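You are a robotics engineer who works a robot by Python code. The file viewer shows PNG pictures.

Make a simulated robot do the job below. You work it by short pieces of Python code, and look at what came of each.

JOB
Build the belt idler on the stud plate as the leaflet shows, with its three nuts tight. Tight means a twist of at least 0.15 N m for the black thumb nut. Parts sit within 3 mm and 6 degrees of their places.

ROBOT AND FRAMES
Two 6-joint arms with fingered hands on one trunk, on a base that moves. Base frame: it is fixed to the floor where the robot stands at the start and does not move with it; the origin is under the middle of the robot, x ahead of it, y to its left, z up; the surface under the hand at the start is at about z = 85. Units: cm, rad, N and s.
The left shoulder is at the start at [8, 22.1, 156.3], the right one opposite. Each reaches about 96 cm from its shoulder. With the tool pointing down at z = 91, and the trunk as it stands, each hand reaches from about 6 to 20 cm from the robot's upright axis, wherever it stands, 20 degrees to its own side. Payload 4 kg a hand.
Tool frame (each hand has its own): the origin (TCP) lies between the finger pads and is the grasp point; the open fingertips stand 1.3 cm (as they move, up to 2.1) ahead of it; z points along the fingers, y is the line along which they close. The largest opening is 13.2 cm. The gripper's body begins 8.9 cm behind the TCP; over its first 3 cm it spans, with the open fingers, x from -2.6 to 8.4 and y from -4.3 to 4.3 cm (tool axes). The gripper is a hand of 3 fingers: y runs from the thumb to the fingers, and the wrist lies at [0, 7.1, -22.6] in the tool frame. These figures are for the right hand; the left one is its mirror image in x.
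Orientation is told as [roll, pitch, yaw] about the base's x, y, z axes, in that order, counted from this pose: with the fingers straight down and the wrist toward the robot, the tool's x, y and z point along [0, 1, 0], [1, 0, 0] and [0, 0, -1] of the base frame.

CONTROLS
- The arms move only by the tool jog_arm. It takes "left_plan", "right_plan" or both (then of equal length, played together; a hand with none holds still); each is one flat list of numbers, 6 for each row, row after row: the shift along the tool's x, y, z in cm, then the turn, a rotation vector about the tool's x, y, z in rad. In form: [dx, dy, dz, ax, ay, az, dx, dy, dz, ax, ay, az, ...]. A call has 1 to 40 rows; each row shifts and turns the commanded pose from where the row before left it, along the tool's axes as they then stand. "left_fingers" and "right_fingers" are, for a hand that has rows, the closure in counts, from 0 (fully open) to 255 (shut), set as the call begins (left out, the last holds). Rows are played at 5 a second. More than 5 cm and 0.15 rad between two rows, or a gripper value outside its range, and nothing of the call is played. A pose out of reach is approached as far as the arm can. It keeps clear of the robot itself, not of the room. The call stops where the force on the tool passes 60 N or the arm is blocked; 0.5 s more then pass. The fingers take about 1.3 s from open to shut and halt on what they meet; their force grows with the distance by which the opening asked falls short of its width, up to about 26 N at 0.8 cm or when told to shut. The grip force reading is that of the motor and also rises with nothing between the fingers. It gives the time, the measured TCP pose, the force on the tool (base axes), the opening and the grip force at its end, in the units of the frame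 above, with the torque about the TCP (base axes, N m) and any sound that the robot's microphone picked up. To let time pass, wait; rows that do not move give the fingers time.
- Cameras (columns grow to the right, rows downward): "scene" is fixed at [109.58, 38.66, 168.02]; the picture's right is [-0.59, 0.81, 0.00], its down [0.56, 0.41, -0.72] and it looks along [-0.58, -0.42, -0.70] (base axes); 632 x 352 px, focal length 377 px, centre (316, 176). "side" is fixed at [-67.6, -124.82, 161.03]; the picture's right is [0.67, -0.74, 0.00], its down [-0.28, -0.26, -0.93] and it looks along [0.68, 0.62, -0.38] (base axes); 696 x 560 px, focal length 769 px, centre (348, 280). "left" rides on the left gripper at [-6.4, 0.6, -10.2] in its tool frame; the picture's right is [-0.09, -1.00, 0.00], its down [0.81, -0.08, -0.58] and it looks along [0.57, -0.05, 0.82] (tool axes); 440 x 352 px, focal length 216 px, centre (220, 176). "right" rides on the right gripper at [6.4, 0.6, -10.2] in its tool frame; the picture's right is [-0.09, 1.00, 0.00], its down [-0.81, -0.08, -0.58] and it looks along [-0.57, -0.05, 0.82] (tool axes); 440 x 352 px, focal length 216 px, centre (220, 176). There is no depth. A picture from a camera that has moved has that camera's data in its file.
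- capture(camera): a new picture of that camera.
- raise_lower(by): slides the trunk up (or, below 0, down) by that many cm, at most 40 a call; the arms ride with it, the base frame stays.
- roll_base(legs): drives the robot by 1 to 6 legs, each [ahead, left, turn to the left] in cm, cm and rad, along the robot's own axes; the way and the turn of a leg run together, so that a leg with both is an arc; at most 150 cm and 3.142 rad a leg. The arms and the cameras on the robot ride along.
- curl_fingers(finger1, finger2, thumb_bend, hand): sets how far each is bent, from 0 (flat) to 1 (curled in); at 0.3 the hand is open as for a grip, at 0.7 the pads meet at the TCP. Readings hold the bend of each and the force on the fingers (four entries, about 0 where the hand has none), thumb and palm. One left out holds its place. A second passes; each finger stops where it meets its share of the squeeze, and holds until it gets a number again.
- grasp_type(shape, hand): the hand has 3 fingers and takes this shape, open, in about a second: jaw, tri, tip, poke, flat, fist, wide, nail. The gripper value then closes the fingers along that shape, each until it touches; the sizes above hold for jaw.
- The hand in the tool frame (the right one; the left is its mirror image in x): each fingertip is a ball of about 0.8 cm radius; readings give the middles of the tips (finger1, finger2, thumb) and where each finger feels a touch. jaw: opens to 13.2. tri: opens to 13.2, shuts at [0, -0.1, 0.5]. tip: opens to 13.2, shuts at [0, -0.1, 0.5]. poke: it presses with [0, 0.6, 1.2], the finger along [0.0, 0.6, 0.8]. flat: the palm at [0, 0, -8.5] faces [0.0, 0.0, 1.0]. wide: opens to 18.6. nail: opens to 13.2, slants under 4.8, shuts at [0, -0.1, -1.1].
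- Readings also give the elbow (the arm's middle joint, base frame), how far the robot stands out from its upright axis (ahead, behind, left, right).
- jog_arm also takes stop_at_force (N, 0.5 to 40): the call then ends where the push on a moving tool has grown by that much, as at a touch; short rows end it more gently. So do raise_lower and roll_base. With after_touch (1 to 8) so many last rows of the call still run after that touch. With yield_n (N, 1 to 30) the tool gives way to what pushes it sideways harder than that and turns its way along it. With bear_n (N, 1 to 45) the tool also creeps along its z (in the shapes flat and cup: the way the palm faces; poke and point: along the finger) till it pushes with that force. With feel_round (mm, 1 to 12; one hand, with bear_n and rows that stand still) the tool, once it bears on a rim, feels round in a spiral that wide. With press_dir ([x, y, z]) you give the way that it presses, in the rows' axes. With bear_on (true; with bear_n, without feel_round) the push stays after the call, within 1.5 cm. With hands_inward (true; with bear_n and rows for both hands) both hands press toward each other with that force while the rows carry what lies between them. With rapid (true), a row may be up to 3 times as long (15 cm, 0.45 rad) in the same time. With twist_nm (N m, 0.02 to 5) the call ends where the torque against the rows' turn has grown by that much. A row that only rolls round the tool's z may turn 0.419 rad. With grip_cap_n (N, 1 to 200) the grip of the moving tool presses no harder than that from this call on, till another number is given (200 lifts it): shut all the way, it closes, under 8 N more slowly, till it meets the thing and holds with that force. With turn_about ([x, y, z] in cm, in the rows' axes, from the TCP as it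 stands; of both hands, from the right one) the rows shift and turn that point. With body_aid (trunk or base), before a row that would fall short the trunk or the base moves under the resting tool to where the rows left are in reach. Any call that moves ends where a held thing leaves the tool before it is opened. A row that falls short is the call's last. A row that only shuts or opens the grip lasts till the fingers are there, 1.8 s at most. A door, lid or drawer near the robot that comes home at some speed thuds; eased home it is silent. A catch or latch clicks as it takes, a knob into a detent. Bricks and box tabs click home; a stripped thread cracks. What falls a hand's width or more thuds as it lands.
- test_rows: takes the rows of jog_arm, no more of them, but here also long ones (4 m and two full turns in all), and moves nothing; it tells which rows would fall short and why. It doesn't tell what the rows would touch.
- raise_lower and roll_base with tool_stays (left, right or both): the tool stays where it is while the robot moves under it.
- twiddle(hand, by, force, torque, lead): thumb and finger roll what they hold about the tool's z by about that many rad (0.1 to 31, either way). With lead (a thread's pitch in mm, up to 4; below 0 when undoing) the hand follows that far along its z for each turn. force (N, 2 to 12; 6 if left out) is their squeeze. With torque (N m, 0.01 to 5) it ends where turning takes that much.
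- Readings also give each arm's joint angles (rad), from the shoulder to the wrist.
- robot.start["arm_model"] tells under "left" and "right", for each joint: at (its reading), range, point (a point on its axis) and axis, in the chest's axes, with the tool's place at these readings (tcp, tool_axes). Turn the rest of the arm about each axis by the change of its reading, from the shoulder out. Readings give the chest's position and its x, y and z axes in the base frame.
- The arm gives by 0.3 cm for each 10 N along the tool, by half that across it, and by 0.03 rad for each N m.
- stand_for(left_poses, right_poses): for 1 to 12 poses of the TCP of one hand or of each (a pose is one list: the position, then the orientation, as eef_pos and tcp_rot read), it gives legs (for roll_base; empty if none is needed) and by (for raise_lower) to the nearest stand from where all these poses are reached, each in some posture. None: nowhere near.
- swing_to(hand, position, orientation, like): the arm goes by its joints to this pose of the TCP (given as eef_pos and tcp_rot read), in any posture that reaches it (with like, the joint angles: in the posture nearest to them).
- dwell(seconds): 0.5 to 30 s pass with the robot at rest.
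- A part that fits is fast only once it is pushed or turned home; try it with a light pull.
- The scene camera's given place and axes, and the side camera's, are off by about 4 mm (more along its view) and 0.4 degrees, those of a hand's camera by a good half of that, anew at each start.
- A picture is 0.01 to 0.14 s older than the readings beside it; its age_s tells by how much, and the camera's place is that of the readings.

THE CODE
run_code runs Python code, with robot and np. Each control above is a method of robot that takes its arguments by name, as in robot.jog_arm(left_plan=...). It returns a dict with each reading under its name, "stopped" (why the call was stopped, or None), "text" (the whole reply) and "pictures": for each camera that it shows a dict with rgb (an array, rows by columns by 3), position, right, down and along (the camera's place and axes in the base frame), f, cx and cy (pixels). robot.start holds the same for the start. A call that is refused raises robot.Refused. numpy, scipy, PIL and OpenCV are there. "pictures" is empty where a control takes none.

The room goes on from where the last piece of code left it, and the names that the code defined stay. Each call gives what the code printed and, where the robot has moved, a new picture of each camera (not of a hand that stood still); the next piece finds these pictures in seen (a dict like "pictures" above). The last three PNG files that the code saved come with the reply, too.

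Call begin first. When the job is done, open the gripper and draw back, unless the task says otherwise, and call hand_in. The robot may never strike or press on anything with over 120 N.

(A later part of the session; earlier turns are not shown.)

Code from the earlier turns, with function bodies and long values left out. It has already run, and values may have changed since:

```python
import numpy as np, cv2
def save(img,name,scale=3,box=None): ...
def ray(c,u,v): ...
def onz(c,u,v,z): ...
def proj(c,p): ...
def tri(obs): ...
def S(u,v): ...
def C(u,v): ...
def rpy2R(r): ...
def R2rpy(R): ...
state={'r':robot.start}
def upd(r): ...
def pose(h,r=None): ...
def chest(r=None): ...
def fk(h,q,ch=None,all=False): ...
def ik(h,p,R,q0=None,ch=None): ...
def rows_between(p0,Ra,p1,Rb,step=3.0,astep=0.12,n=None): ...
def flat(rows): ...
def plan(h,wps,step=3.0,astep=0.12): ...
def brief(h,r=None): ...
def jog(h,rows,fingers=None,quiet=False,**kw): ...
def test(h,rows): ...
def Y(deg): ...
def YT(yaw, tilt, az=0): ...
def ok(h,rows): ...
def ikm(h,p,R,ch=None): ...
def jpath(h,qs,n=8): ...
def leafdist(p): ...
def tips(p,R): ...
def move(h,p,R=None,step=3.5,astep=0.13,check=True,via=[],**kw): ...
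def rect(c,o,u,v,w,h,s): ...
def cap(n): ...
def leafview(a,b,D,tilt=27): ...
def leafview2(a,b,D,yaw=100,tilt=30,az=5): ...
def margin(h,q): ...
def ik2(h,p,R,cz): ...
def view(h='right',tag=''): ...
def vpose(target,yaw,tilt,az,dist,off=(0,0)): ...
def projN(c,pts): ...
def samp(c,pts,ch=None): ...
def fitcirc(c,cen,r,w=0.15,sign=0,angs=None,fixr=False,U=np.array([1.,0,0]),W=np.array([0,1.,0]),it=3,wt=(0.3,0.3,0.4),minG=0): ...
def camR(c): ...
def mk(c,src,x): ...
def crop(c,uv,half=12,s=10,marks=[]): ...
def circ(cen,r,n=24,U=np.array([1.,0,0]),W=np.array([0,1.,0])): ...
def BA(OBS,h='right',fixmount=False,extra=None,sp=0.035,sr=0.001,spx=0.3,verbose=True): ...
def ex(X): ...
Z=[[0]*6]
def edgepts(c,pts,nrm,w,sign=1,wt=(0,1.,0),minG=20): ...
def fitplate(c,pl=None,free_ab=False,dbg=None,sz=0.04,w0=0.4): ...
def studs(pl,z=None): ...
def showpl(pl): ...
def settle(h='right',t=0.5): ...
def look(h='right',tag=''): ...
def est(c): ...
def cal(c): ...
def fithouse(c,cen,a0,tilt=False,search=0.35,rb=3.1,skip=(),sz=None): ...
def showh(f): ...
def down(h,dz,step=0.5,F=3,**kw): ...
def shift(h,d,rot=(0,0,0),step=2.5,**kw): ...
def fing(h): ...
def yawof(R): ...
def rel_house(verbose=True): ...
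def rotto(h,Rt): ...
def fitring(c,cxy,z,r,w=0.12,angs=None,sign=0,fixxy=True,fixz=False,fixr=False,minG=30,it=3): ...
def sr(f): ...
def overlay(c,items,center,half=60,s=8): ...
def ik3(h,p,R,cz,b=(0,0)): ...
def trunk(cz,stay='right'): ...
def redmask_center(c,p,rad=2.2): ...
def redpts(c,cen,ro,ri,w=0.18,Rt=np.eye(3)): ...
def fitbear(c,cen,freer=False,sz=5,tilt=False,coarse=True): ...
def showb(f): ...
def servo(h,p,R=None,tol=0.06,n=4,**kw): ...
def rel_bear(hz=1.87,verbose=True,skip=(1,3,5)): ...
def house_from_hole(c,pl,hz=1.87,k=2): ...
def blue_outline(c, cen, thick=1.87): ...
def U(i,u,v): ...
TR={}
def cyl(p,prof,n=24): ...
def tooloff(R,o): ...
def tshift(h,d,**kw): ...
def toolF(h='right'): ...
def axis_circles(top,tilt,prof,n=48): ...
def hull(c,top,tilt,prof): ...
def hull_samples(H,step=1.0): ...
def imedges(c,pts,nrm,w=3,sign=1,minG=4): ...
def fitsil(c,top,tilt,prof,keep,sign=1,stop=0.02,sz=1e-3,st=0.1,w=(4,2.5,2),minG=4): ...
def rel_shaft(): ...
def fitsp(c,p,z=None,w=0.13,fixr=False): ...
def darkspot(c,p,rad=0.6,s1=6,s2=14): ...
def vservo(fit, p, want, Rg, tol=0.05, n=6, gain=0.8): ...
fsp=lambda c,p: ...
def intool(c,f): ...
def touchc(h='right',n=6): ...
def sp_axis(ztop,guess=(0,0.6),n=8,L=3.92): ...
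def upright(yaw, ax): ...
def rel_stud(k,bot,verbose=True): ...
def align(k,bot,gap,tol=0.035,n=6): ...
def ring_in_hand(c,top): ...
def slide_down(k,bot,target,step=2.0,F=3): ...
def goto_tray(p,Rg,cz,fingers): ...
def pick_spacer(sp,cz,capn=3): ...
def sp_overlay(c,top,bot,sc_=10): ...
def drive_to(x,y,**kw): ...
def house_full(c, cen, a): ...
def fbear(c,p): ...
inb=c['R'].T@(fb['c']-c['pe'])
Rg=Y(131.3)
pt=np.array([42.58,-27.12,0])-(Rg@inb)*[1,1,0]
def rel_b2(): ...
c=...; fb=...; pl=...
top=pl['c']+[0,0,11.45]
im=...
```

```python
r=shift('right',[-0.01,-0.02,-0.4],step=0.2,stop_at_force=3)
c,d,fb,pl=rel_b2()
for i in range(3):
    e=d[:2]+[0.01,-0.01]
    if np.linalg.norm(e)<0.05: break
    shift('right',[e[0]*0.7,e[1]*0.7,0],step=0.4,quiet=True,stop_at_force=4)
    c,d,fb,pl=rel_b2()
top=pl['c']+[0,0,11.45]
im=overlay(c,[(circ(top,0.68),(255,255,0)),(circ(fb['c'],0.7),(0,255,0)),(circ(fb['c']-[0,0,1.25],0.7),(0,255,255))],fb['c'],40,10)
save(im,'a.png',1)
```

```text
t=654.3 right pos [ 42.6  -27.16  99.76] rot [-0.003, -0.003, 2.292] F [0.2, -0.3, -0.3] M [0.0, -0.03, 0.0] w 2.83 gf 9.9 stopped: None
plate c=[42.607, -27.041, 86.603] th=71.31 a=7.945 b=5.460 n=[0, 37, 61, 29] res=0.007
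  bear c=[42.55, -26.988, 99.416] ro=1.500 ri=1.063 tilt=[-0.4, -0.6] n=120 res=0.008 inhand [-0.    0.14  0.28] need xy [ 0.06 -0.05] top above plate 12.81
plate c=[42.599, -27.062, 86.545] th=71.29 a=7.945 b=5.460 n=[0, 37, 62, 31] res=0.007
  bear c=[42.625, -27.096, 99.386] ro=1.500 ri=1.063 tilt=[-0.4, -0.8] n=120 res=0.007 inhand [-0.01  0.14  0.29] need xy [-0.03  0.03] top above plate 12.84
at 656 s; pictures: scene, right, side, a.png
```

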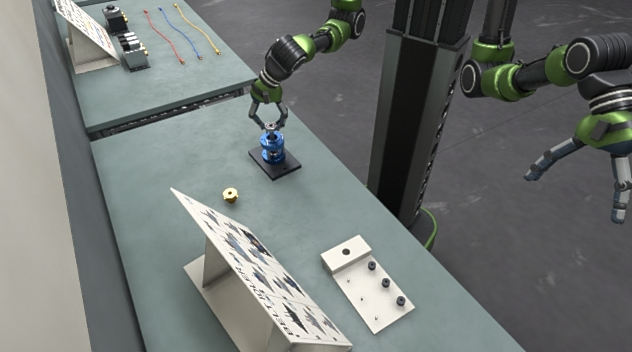

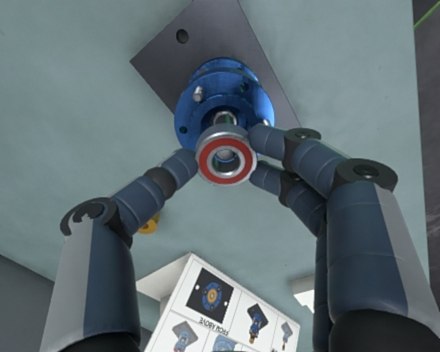

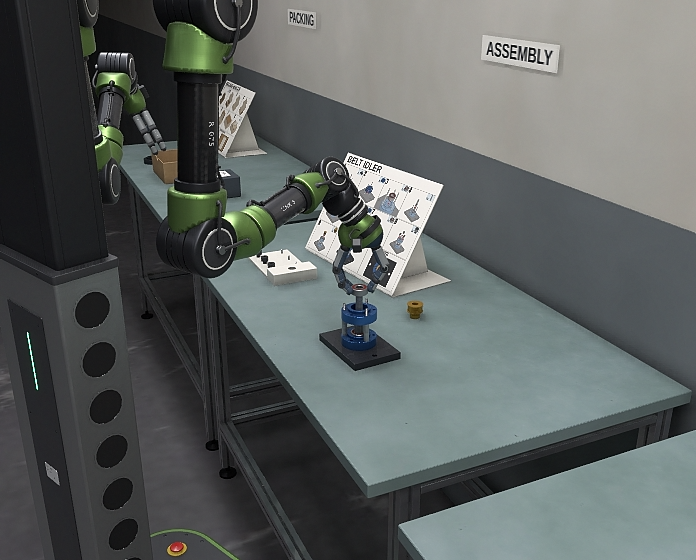

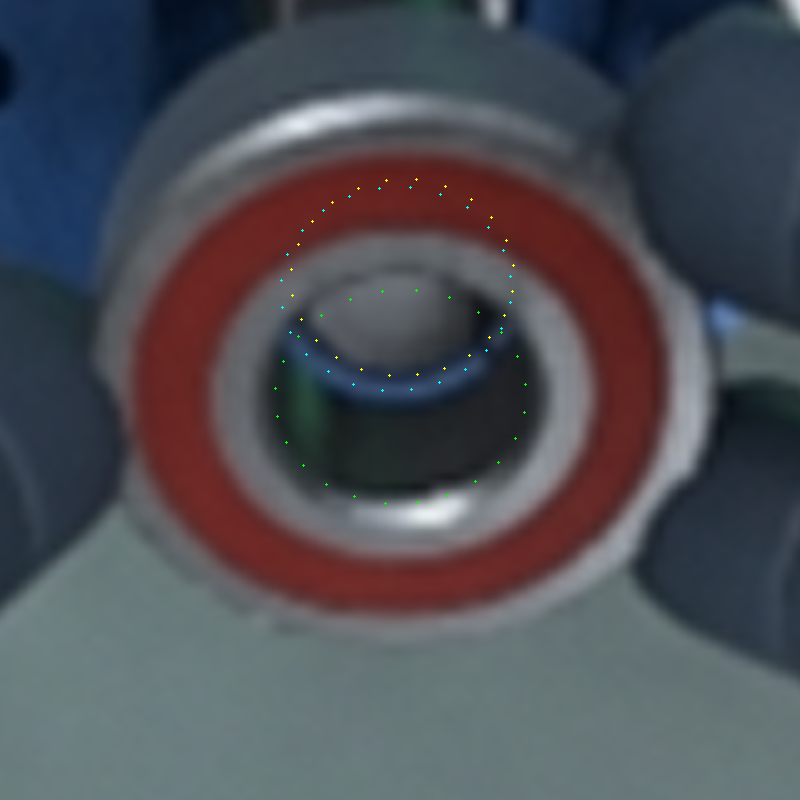

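```python
r=shift('right',[0,0,-1.2],step=0.15,stop_at_force=3)
c,d,fb,pl=rel_b2()
top=pl['c']+[0,0,11.45]
im=overlay(c,[(circ(top,0.68),(255,255,0))],fb['c'],50,8)
save(im,'a.png',1)
```

```text
t=658.0 right pos [ 42.73 -27.28  98.68] rot [-0.003, -0.003, 2.292] F [0.1, -0.1, -0.4] M [0.01, 0.01, 0.02] w 2.84 gf 10.0 stopped: None
plate c=[42.574, -27.119, 86.627] th=71.35 a=7.945 b=5.460 n=[0, 36, 60, 29] res=0.007
  bear c=[42.641, -27.227, 98.352] ro=1.500 ri=1.063 tilt=[-0.1, -0.8] n=120 res=0.007 inhand [-0.01  0.14  0.29] need xy [-0.07  0.11] top above plate 11.73
at 659 s; pictures: scene, right, side, a.png
```

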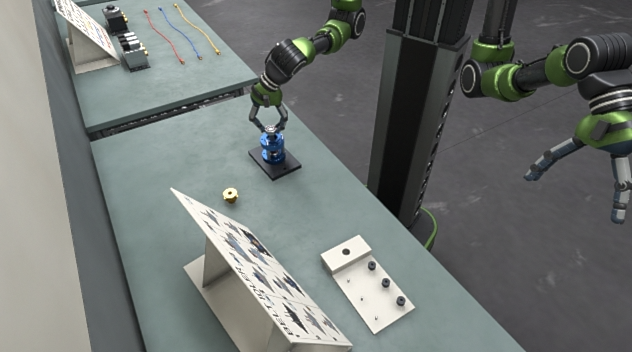

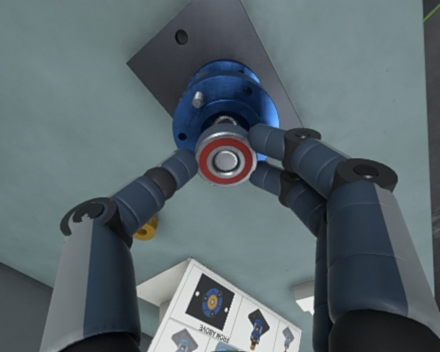

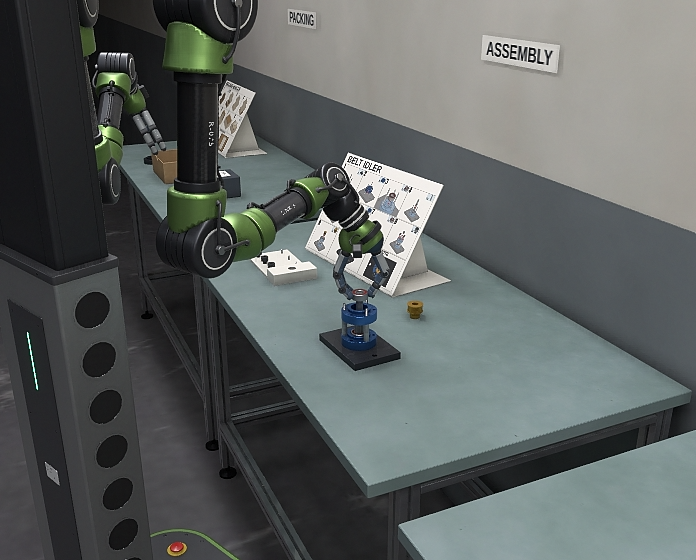

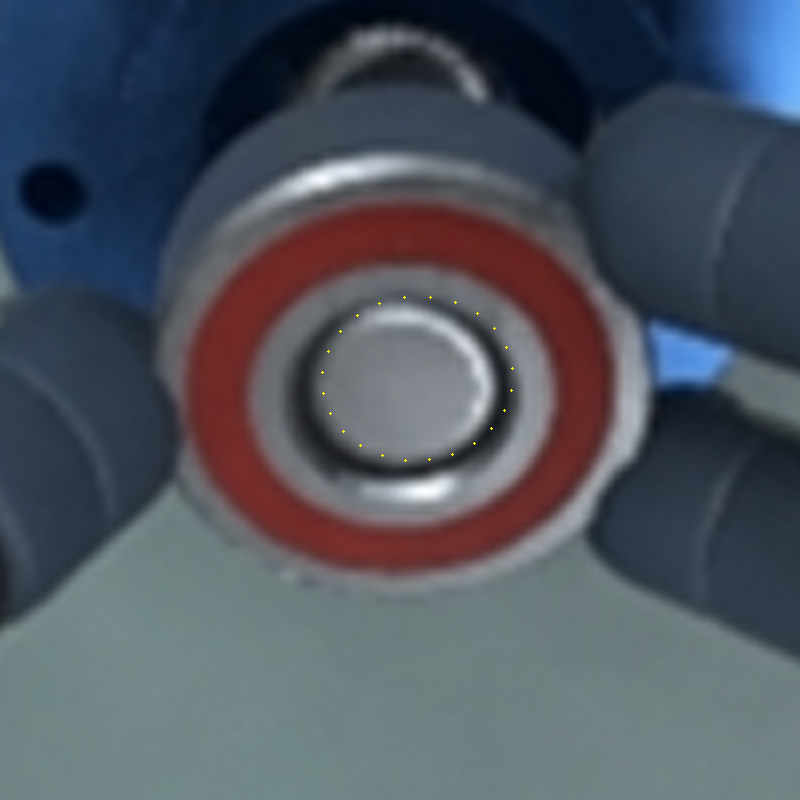

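```python
for i in range(6):
    e=d[:2]+[-0.02,-0.03]
    rem=-d[2]-9.85
    if rem<0.15 and np.linalg.norm(e)<0.05: break
    dz=min(0.8,max(rem,0))
    r=shift('right',[e[0]*0.6,e[1]*0.6,-dz],step=0.15,stop_at_force=3)
    c,d,fb,pl=rel_b2()
    if r['stopped']: break
top=pl['c']+[0,0,11.45]
im=overlay(c,[(circ(top,0.68),(255,255,0)),(circ(pl['c']+[0,0,8.4],2.5),(255,0,0))],fb['c'],60,7)
save(im,'a.png',1)
```

```text
t=660.1 right pos [ 42.63 -27.31  97.78] rot [-0.003, -0.003, 2.292] F [0.0, 0.2, -0.7] M [-0.01, -0.03, 0.0] w 2.84 gf 10.1 stopped: None
plate c=[42.547, -27.108, 86.537] th=71.29 a=7.945 b=5.460 n=[1, 34, 49, 29] res=0.006
  bear c=[42.613, -27.162, 97.455] ro=1.500 ri=1.063 tilt=[-0.5, -0.6] n=120 res=0.008 inhand [-0.    0.14  0.28] need xy [-0.07  0.05] top above plate 10.92
t=662.2 right pos [ 42.65 -27.24  96.98] rot [-0.003, -0.003, 2.292] F [0.4, -0.3, 0.1] M [0.0, 0.0, 0.01] w 2.88 gf 10.3 stopped: None
plate c=[42.579, -27.05, 86.52] th=71.28 a=7.945 b=5.460 n=[0, 35, 57, 28] res=0.007
  bear c=[42.668, -27.034, 96.63] ro=1.500 ri=1.063 tilt=[4.3, -4.9] n=105 res=0.016 inhand [-0.09  0.06  0.29] need xy [-0.09 -0.02] top above plate 10.11
t=663.5 right pos [ 42.51 -27.24  96.76] rot [-0.003, -0.003, 2.292] F [0.4, 0.7, -1.5] M [0.01, -0.01, 0.03] w 2.87 gf 10.3 stopped: None
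plate c=[42.533, -27.098, 86.523] th=71.35 a=7.945 b=5.460 n=[0, 36, 58, 29] res=0.007
  bear c=[42.524, -27.182, 96.463] ro=1.500 ri=1.063 tilt=[0.5, -0.2] n=95 res=0.008 inhand [-0.02  0.07  0.25] need xy [0.01 0.08] top above plate 9.94
t=664.6 right pos [ 42.57 -27.15  96.69] rot [-0.003, -0.003, 2.292] F [0.0, -0.9, -0.1] M [-0.01, 0.01, -0.03] w 2.87 gf 9.7 stopped: None
plate c=[42.568, -27.085, 86.553] th=71.29 a=7.945 b=5.460 n=[0, 35, 60, 28] res=0.005
  bear c=[42.52, -27.108, 96.433] ro=1.500 ri=1.063 tilt=[-0.3, 0.6] n=94 res=0.006 inhand [-0.01  0.07  0.25] need xy [0.05 0.02] top above plate 9.88
at 665 s; pictures: scene, right, side, a.png
```

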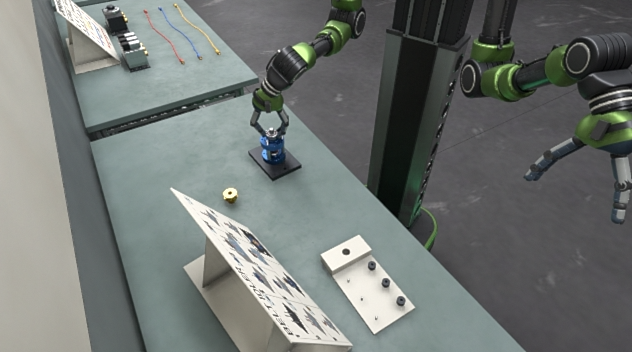

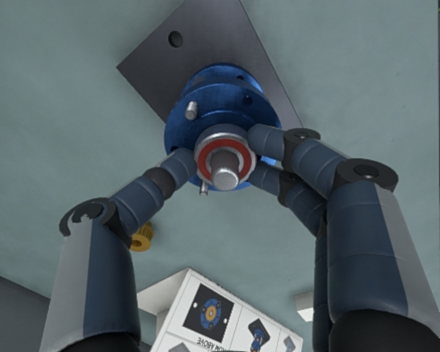

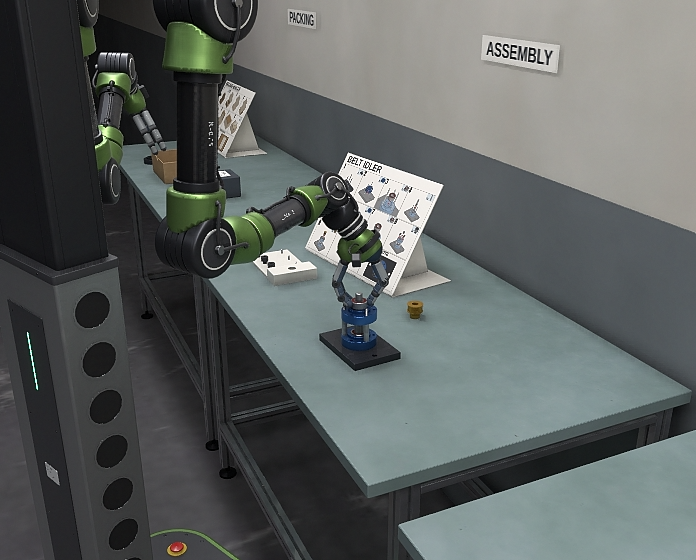

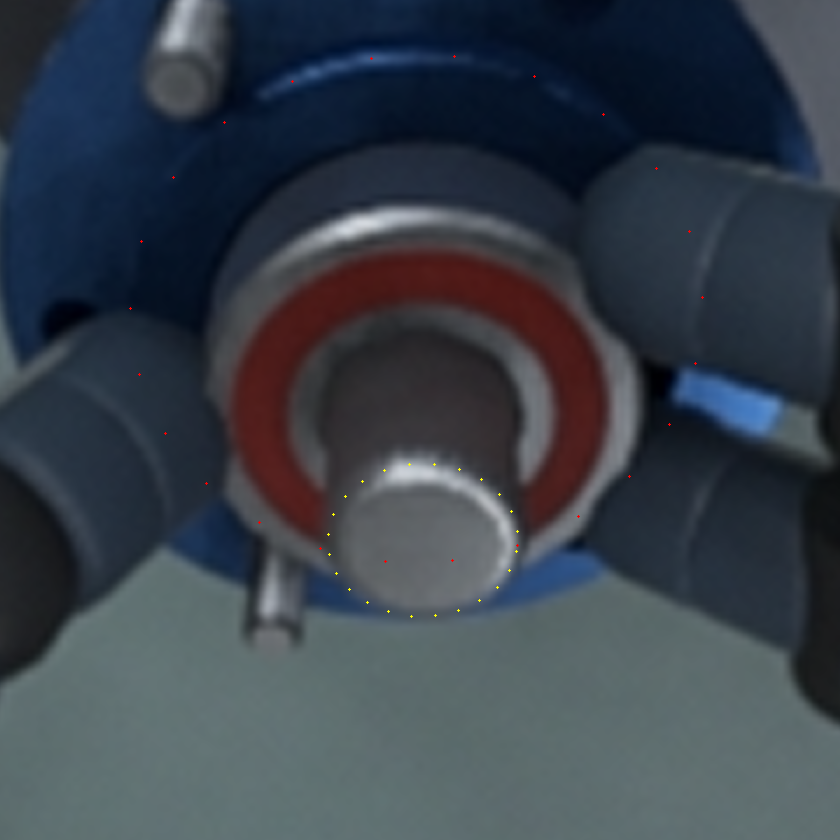

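```python
print(fing() if callable(fing) and fing.__code__.co_argcount==0 else fing('right'))
r=shift('right',[0.01,0,-0.4],step=0.08,stop_at_force=2.5)
c,d,fb,pl=rel_b2()
print(fing('right'))
top=pl['c']+[0,0,11.45]
im=overlay(c,[(circ(top,0.68),(255,255,0)),(circ(pl['c']+[0,0,8.4],2.5),(255,0,0)),(circ(pl['c']+[0,0,8.4],1.78),(255,0,0))],fb['c'],60,7)
save(im,'a.png',1)
```

```text
tips [[1.19, 2.16, 0.35], [-1.26, 2.1, 0.48], [0.12, -2.31, 0.44]] ff [5.8, 4.5, 0.1, 0.0, 9.8, 0.0] touch [[0.84, 1.64, 0.41], [-0.79, 1.61, 0.55], [-0.07, -1.64, 0.34]]
None
t=667.0 right pos [ 42.61 -27.23  96.45] rot [-0.003, -0.005, 2.292] F [0.4, -0.6, 0.8] M [0.01, -0.04, 0.01] w 2.87 gf 10.0 stopped: stopped in row 6 (right hand): the force on the tool changed by as much as was asked; the commanded pose now lies on the row's line, as far along as the tool got
plate c=[42.552, -27.095, 86.556] th=71.31 a=7.945 b=5.460 n=[0, 35, 55, 28] res=0.007
  bear c=[42.555, -27.097, 96.176] ro=1.500 ri=1.063 tilt=[-0.4, 0.6] n=93 res=0.007 inhand [-0.02  0.07  0.26] need xy [-0.  0.] top above plate 9.62
  tips [[1.19, 2.16, 0.35], [-1.26, 2.1, 0.48], [0.12, -2.31, 0.44]] ff [5.9, 4.5, 0.1, 0.0, 9.5, 0.1] touch [[0.95, 1.57, 0.44], [-0.77, 1.57, 0.46], [-0.07, -1.57, 0.42]]
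None
at 668 s; pictures: scene, side, a.png
```

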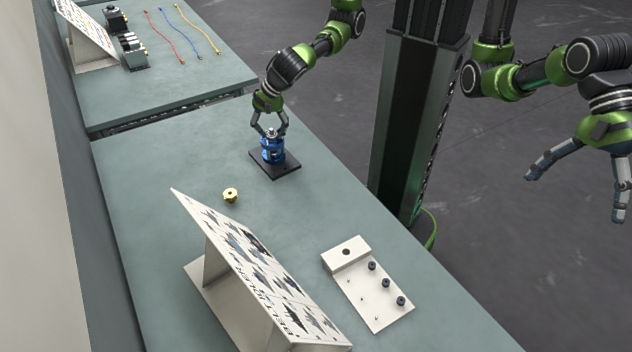

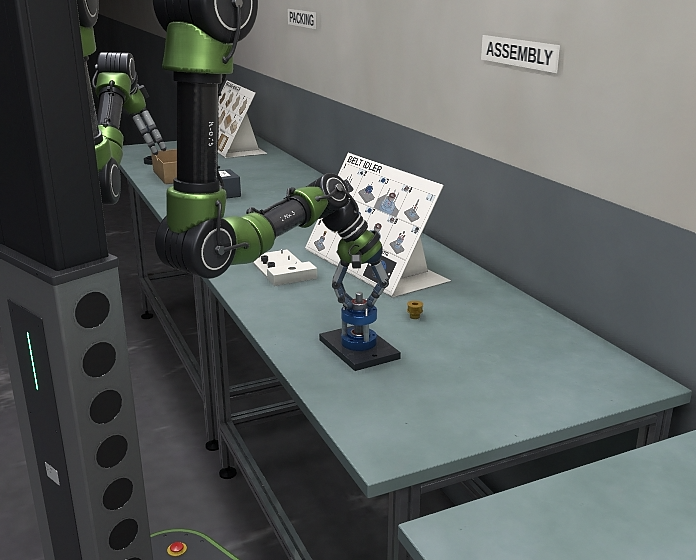

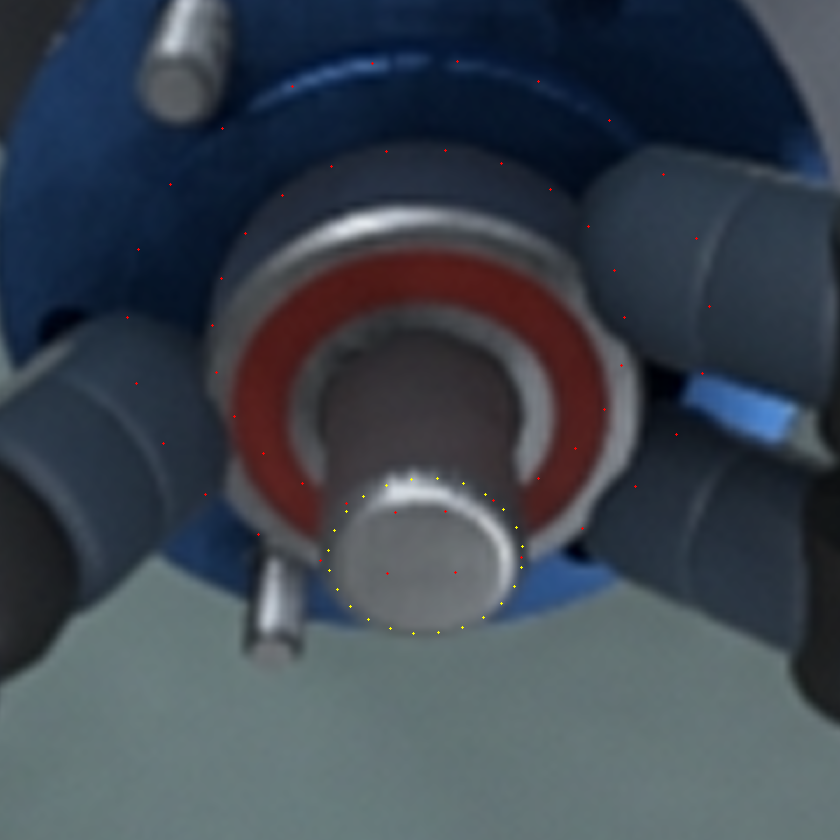

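```python
r=jog('right',[Z]*5,fingers=185)
print(r.get('sound'), r['text'][-300:])
c=look();pl=fitplate(c)
fb=fitbear(c,pl['c']+[0,0,8.4],tilt=True,coarse=False)
print(showb(fb),(fb['c']-pl['c']).round(2))
im=overlay(c,[(circ(pl['c']+[0,0,8.4],2.5),(255,0,0)),(circ(pl['c']+[0,0,8.4],1.78),(255,0,0))],pl['c']+[0,0,9],60,7)
save(im,'a.png',1)
```

```text
Traceback (most recent call last):
  File "code102", line 1, in <module>
    r=jog('right',[Z]*5,fingers=185)
  File "code4", line 21, in jog
    k={h+'_plan':flat(rows)}
                 ~~~~^^^^^^
  File "code4", line 10, in flat
    def flat(rows): return [float(x) for r in rows for x in r]
                            ~~~~~^^^
TypeError: float() argument must be a string or a real number, not 'list'
at 668 s; pictures: none, as the robot has not moved
```

```python
r=jog('right',Z*5,fingers=185)
print(r['text'][-300:])
c=look();pl=fitplate(c)
fb=fitbear(c,pl['c']+[0,0,8.4],tilt=True,coarse=False)
print(showb(fb),(fb['c']-pl['c']).round(2))
im=overlay(c,[(circ(pl['c']+[0,0,8.4],2.5),(255,0,0)),(circ(pl['c']+[0,0,8.4],1.78),(255,0,0))],pl['c']+[0,0,9],60,7)
save(im,'a.png',1)
```

```text
t=669.4 right pos [ 42.61 -27.22  96.49] rot [-0.003, -0.003, 2.292] F [-1.0, 0.0, -0.2] M [-0.02, 0.01, -0.01] w 3.42 gf 0.1 stopped: None
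ints allow a turn about the tool's z of: [1.047, -0.698]
trunk travel left (down, up): [-81.5, 2.5]
robot x, y, heading: [1.13, -3.2, 0.003]
stands out: [49.2, 29.0, 60.1, 30.3]
chest position: [1.49, -2.88, 156.23]
chest axes: [[1.0, -0.0001, -0.0013], [0.0001, 1.0, -0.0005], [0.0013, 0.0005, 1.0]]
c=[42.597, -27.103, 95.049] ro=1.500 ri=1.063 tilt=[0.0, -0.8] n=94 res=0.010 [ 0.05 -0.01  8.5 ]
at 670 s; pictures: scene, right, side, a.png
```

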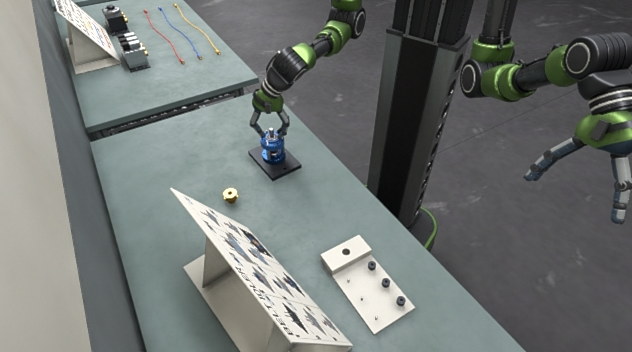

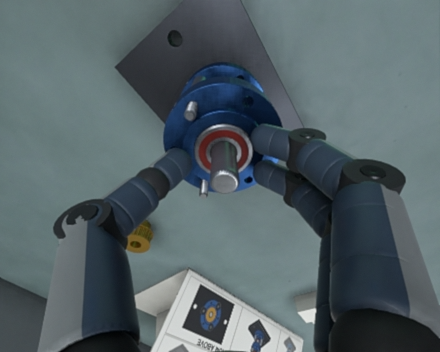

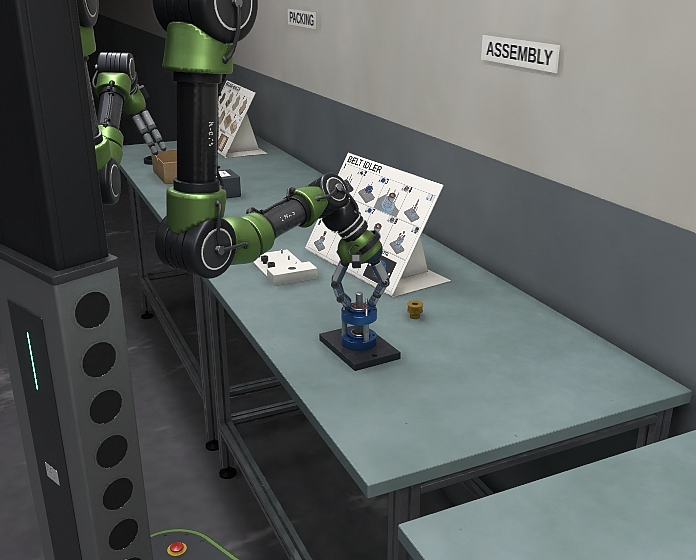

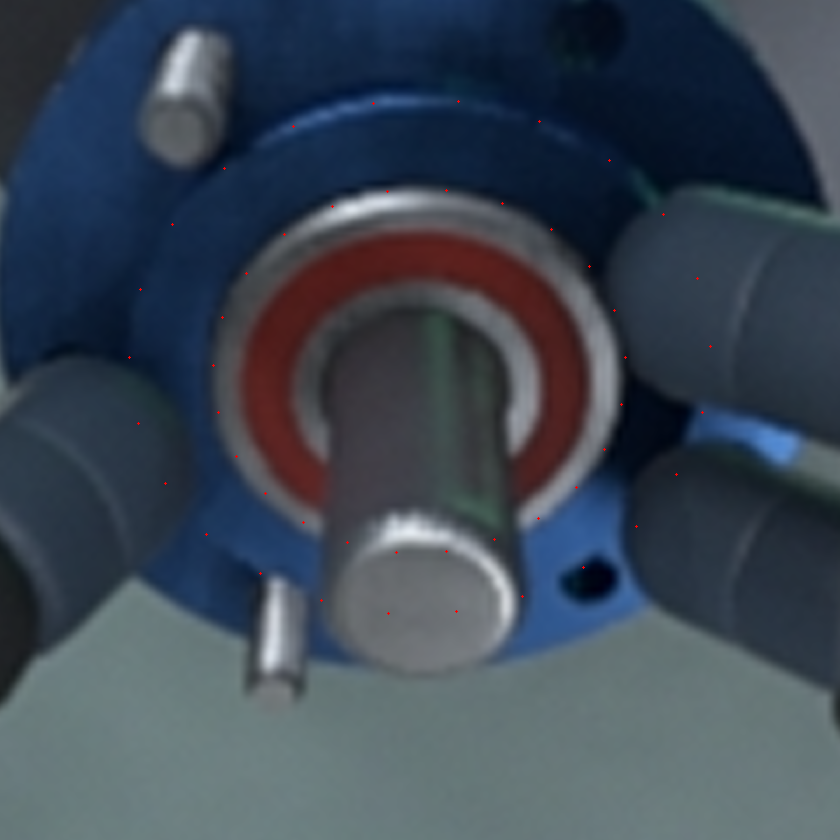

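```python
shift('right',[0,0,4.0],step=0.8,stop_at_force=4)
c=look();pl=fitplate(c)
fb=fitbear(c,pl['c']+[0,0,8.4],tilt=True,coarse=False)
print(showpl(pl));print(showb(fb),(fb['c']-pl['c']).round(2))
fh=fithouse(c,pl['c']+[0,0,7.79],pl['th'],search=0.2)
print(showh(fh) if fh else None)
im=overlay(c,[],pl['c']+[0,0,8],50,9)
save(im,'a.png',1)
s=cap('side');save(crop(s,projN(s,pl['c']+[0,0,6]),40,10),'b.png',1)
print(state['r']['text'])
```

```text
t=672.3 right pos [ 42.56 -27.17 100.3 ] rot [-0.003, -0.003, 2.292] F [-0.2, -0.4, -0.6] M [0.01, 0.03, 0.0] w 3.46 gf 0.0 stopped: None
c=[42.563, -27.118, 86.483] th=71.31 a=7.945 b=5.460 n=[6, 37, 58, 32] res=0.008
c=[42.611, -27.127, 94.969] ro=1.500 ri=1.063 tilt=[2.4, -2.7] n=95 res=0.011 [ 0.05 -0.01  8.49]
c=[42.552, -27.166, 94.313] a=71.02 tilt=[0.0, -0.0] K=[0, 2, 4] res=0.03 r=[0.269, 0.296, 0.29]
time: 672.8
left_eef_pos: [46.05, 48.85, 119.43]
left_tcp_rot: [0.394, 0.179, -1.968]
left_wrist_force: [-0.1, -0.2, -0.4]
left_mean force: [-0.23, 0.2, -0.13]
left_moment: [0.0, 0.0, 0.0]
left_gripper_width: 13.19
left_finger_force: 0.1
left_shape: jaw
left_bend: [0.3, 0.3, 0.3]
left_finger forces: [0.1, 0.0, 0.0, 0.0, 0.0, 0.1]
left_fingertips: [[-1.18, 7.3, 0.48], [1.22, 7.41, 0.44], [0.04, -7.46, 0.42]]
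left_joint angles: [0.759, 0.047, 0.0, 2.248, -0.035, -1.344, -2.625]
left_elbow: [13.17, 22.81, 118.96]
right_eef_pos: [42.59, -27.17, 100.3]
right_tcp_rot: [-0.003, -0.003, 2.292]
right_wrist_force: [0.2, -0.9, 0.6]
right_mean force: [0.48, 0.18, -0.01]
right_moment: [0.0, 0.03, 0.01]
right_gripper_width: 3.46
right_finger_force: 0.1
right_shape: jaw
right_bend: [0.59, 0.59, 0.6]
right_finger forces: [0.0, 0.0, 0.0, 0.0, 0.1, 0.0]
right_fingertips: [[1.2, 2.58, 0.44], [-1.16, 2.61, 0.52], [0.03, -2.63, 0.39]]
right_joint angles: [-0.11, -0.25, 0.0, 2.047, -0.562, -1.381, -2.194]
right_elbow: [3.52, -25.77, 119.1]
trunk travel left (down, up): [-81.5, 2.5]
robot x, y, heading: [1.13, -3.2, 0.003]
stands out: [49.2, 29.0, 60.1, 30.3]
chest position: [1.49, -2.87, 156.23]
chest axes: [[1.0, -0.0001, -0.0013], [0.0001, 1.0, -0.0005], [0.0013, 0.0005, 1.0]]
at 673 s; pictures: scene, right, side, a.png, b.png
```

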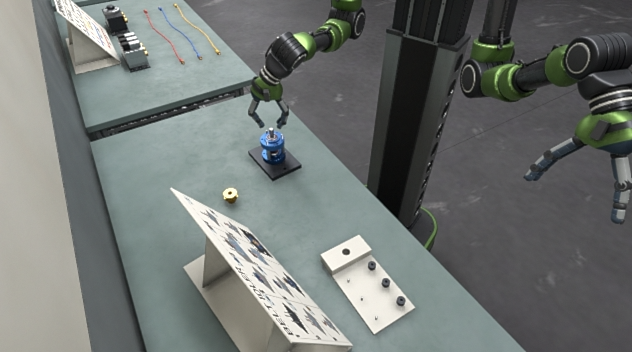

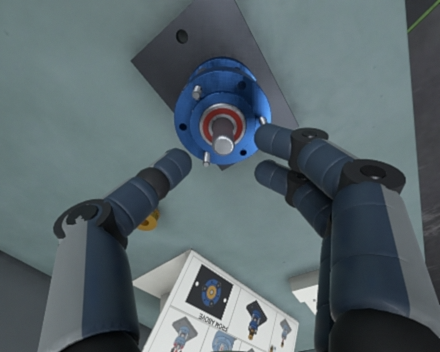

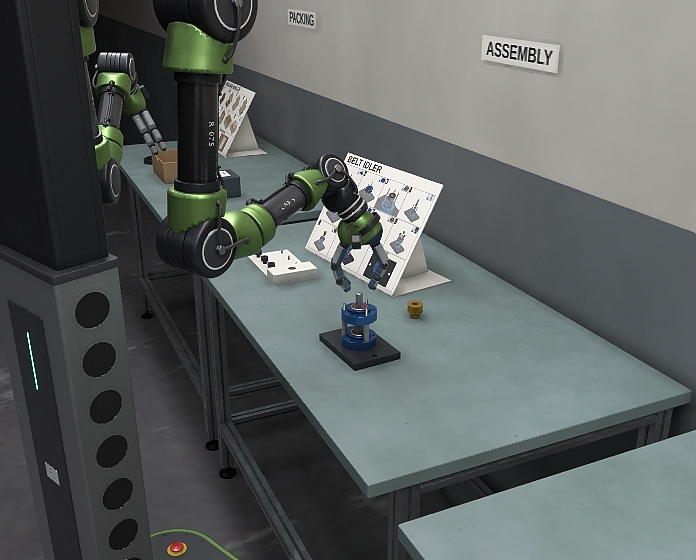

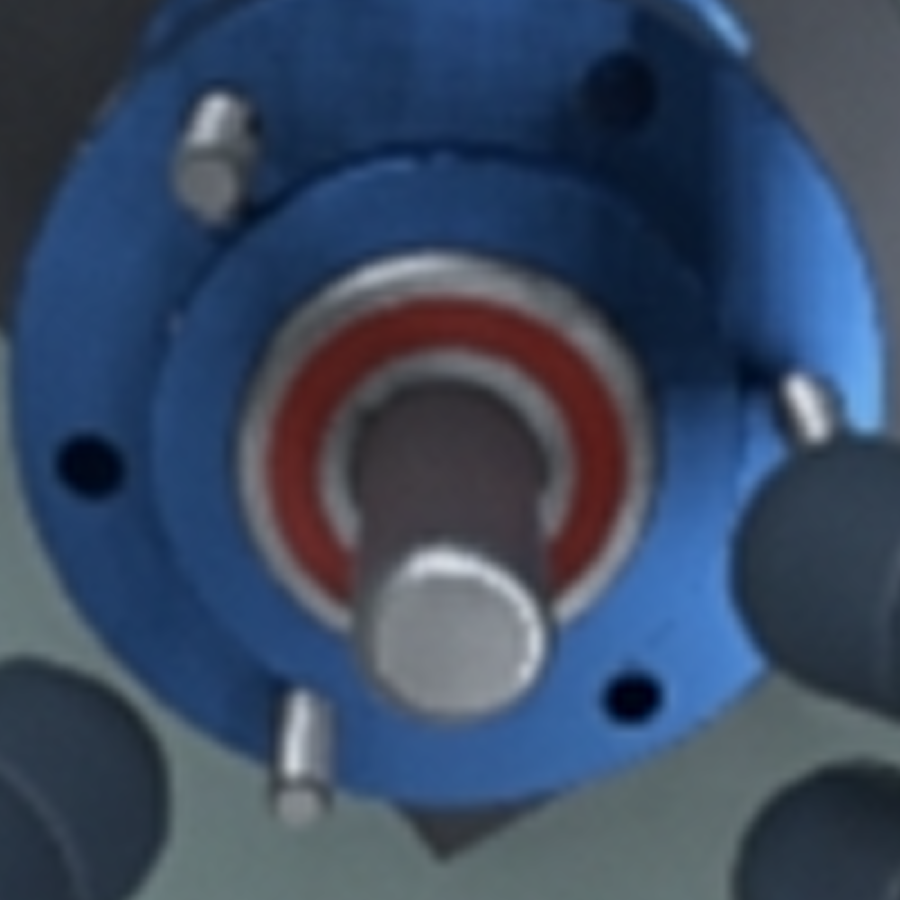

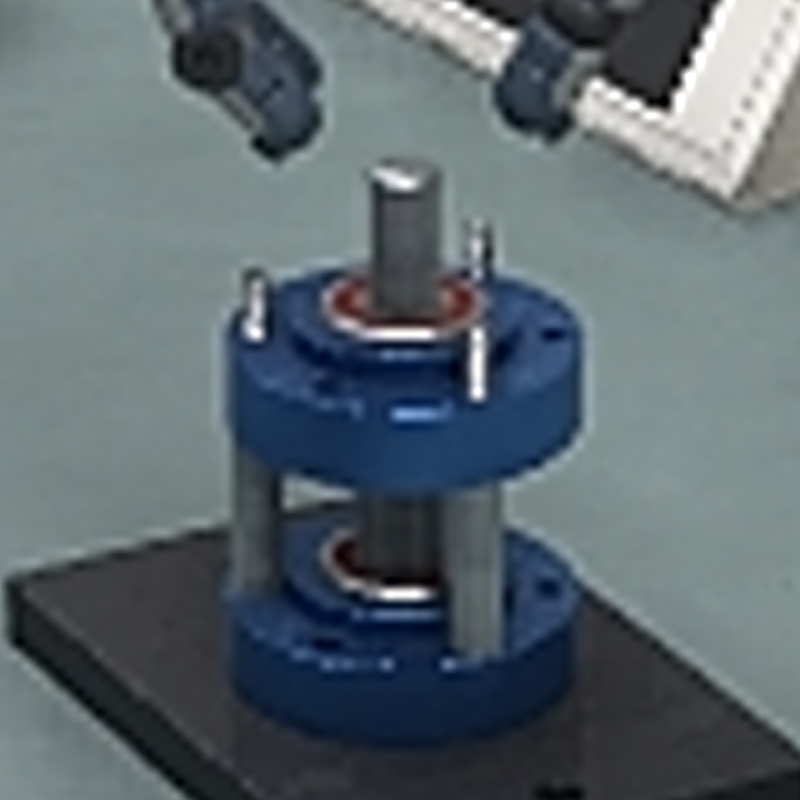

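```python
move('right',[45,-22,104.5],Y(125),via=[([42.6,-27.2,104],Y(131))],quiet=True)
drive_to(6.2,18)
print(pose('right')[0])
move('right',[60,8,101],Y(145),quiet=True)
trunk(148)
Rg=Y(157.5)
n1=TR['n1']
move('right',[n1[0],n1[1],92.0],Rg,via=[([n1[0]-1,n1[1]-2,96],Rg)],fingers=170)
c=look();save(c,'a.png',2.5)
```

```text
base [6.56, 18.08, -0.011] None [49.91, -1.72, 104.69]
[ 49.91  -1.72 104.69]
chest [6.71, 17.76, 148.07] elbow [24.1, -0.17, 112.07] stopped None
t=682.2 right pos [60.   19.73 91.96] rot [0.001, -0.003, 2.745] F [-0.7, 0.3, 0.3] M [-0.02, 0.01, -0.01] w 4.21 gf 0.1 stopped: None
at 683 s; pictures: scene, right, left, side, a.png
```

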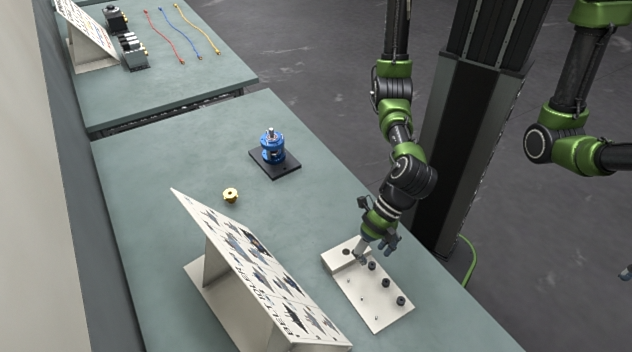

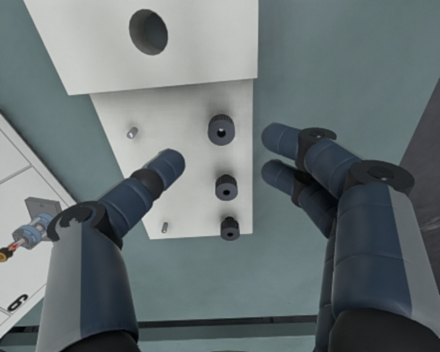

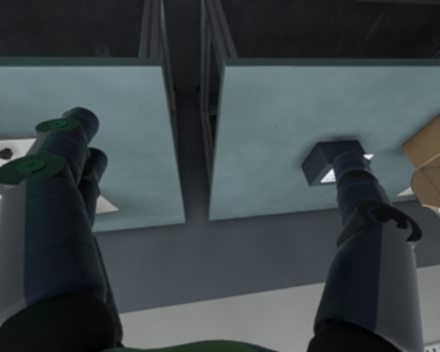

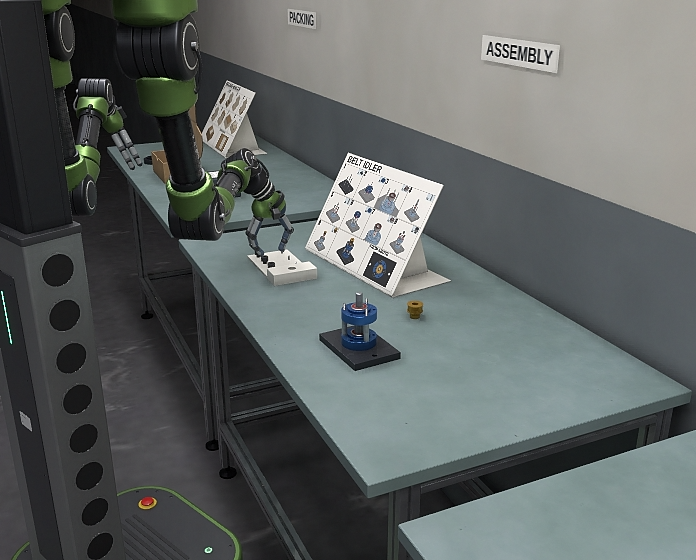

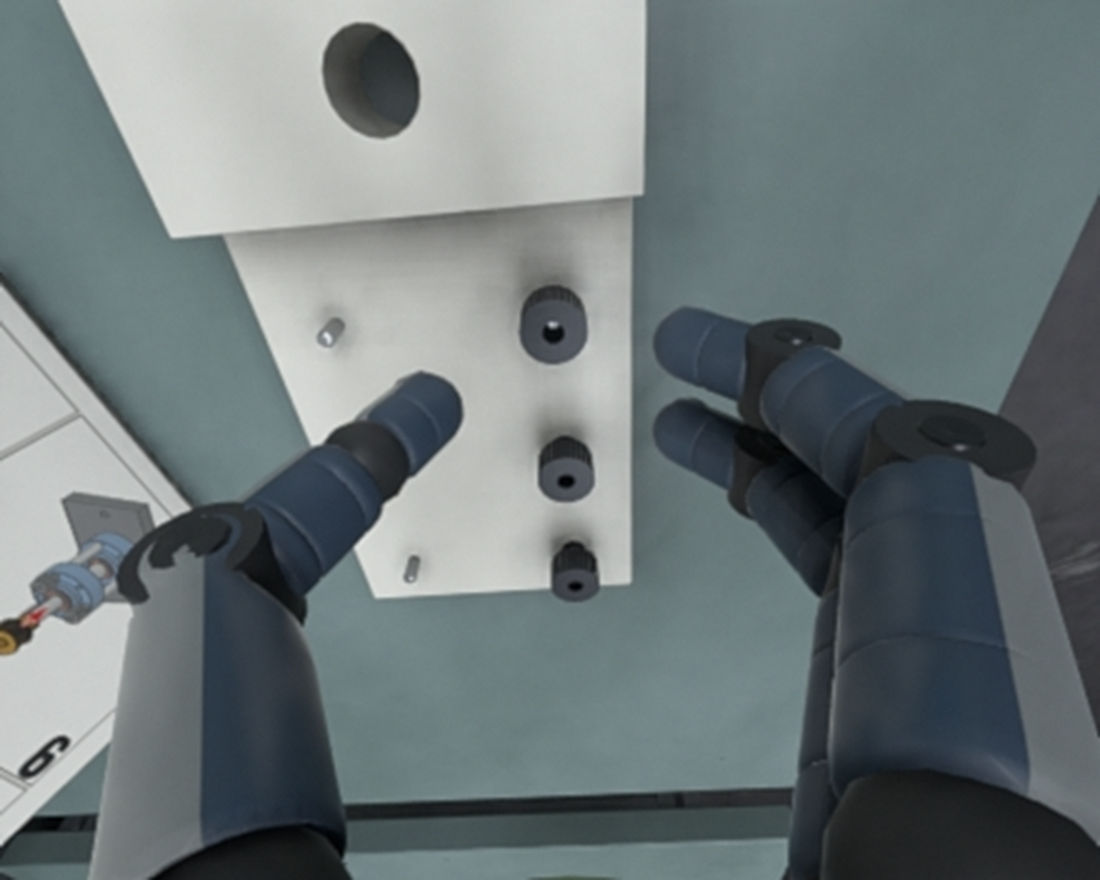

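```python
cA=c
ims=[]
for k in ('n1','n2','n3'):
    im=crop(c,projN(c,TR[k]-[0,0,0.5]),22,12)
    im=(255*(im/255.)**0.6).astype(np.uint8);ims.append(im)
save(np.hstack(ims),'a.png',1)
s=cap('side');im=crop(s,projN(s,TR['n2']),25,16);save(im,'b.png',1)
s=cap('scene');im=crop(s,projN(s,TR['n2']),28,14);save((255*(im/255.)**0.6).astype(np.uint8),'c.png',1)
```

```text
at 683 s; pictures: a.png, b.png, c.png
```

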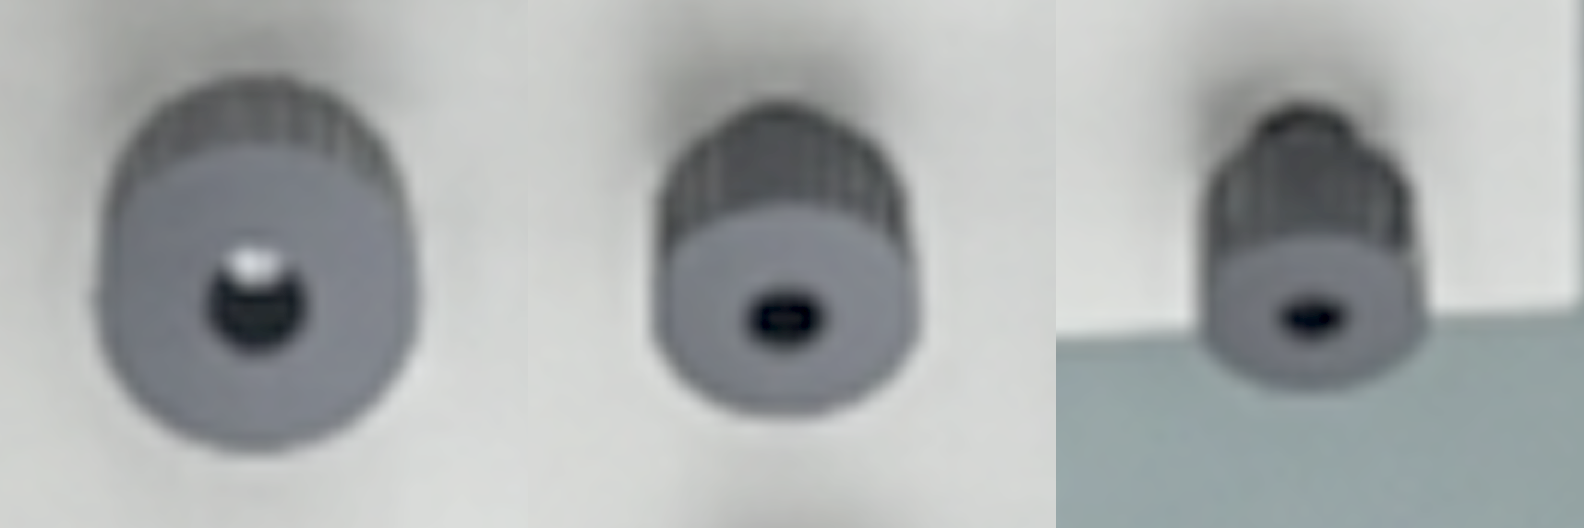

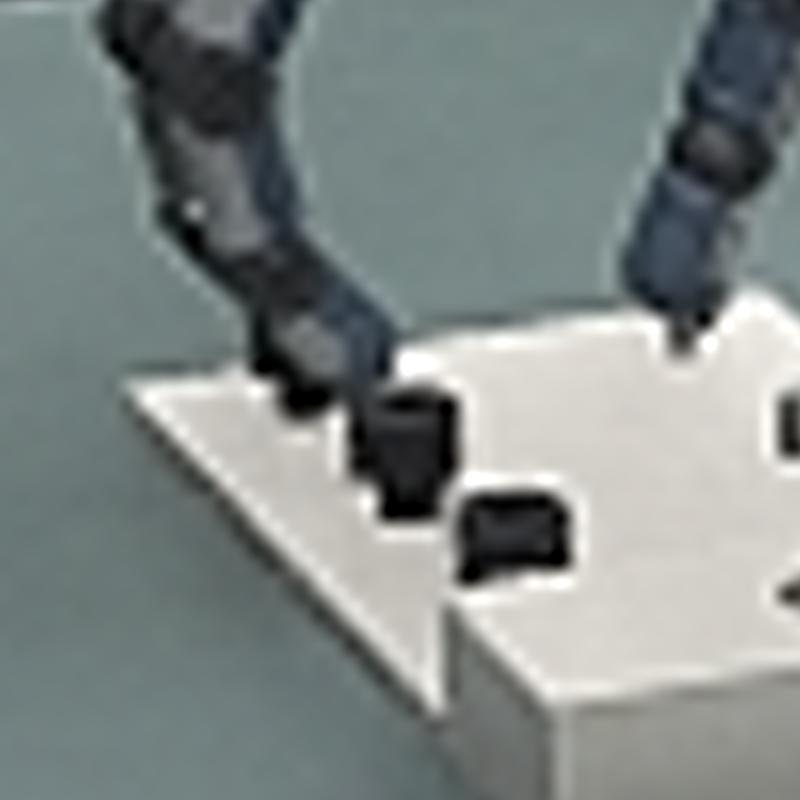

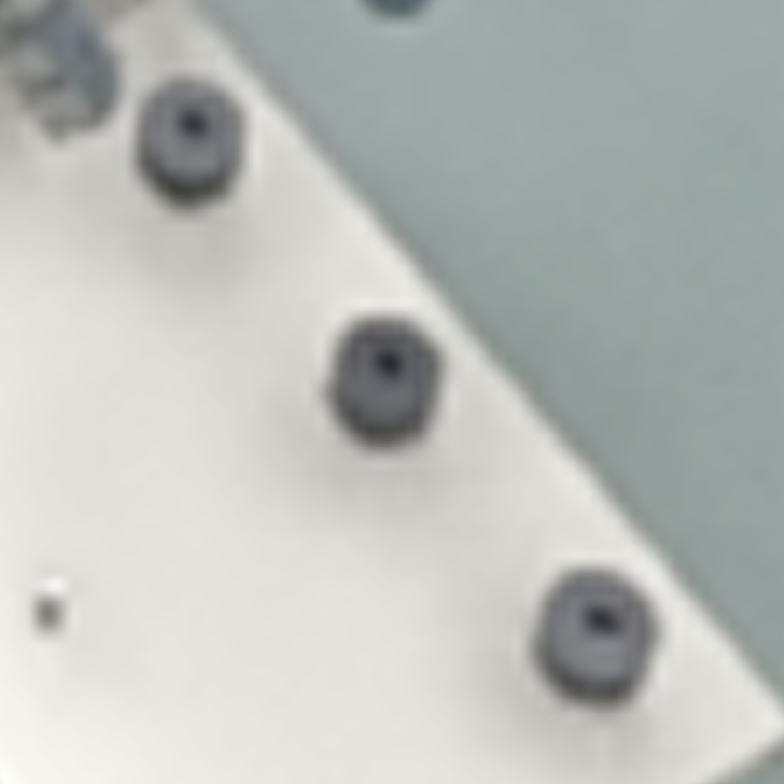

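```python
ex=Rg[:,0];ey_=Rg[:,1]
views=[cA]
for p in ([n1[0],n1[1],90.6]-ex*0+ey_*0, np.r_[TR['n2'][:2],91.0], np.r_[TR['n3'][:2],91.0], np.r_[TR['n2'][:2],91.5]+ey_*4.0):
    move('right',np.array(p),Rg,quiet=True,stop_at_force=4);views.append(look())
ims=[]
for c in views:
    ims.append(c['rgb'])
save(np.vstack([np.hstack(ims[:3]),np.hstack(ims[3:]+[ims[0]*0])]),'a.png',1.3)
```

```text
at 695 s; pictures: scene, right, side, a.png
```

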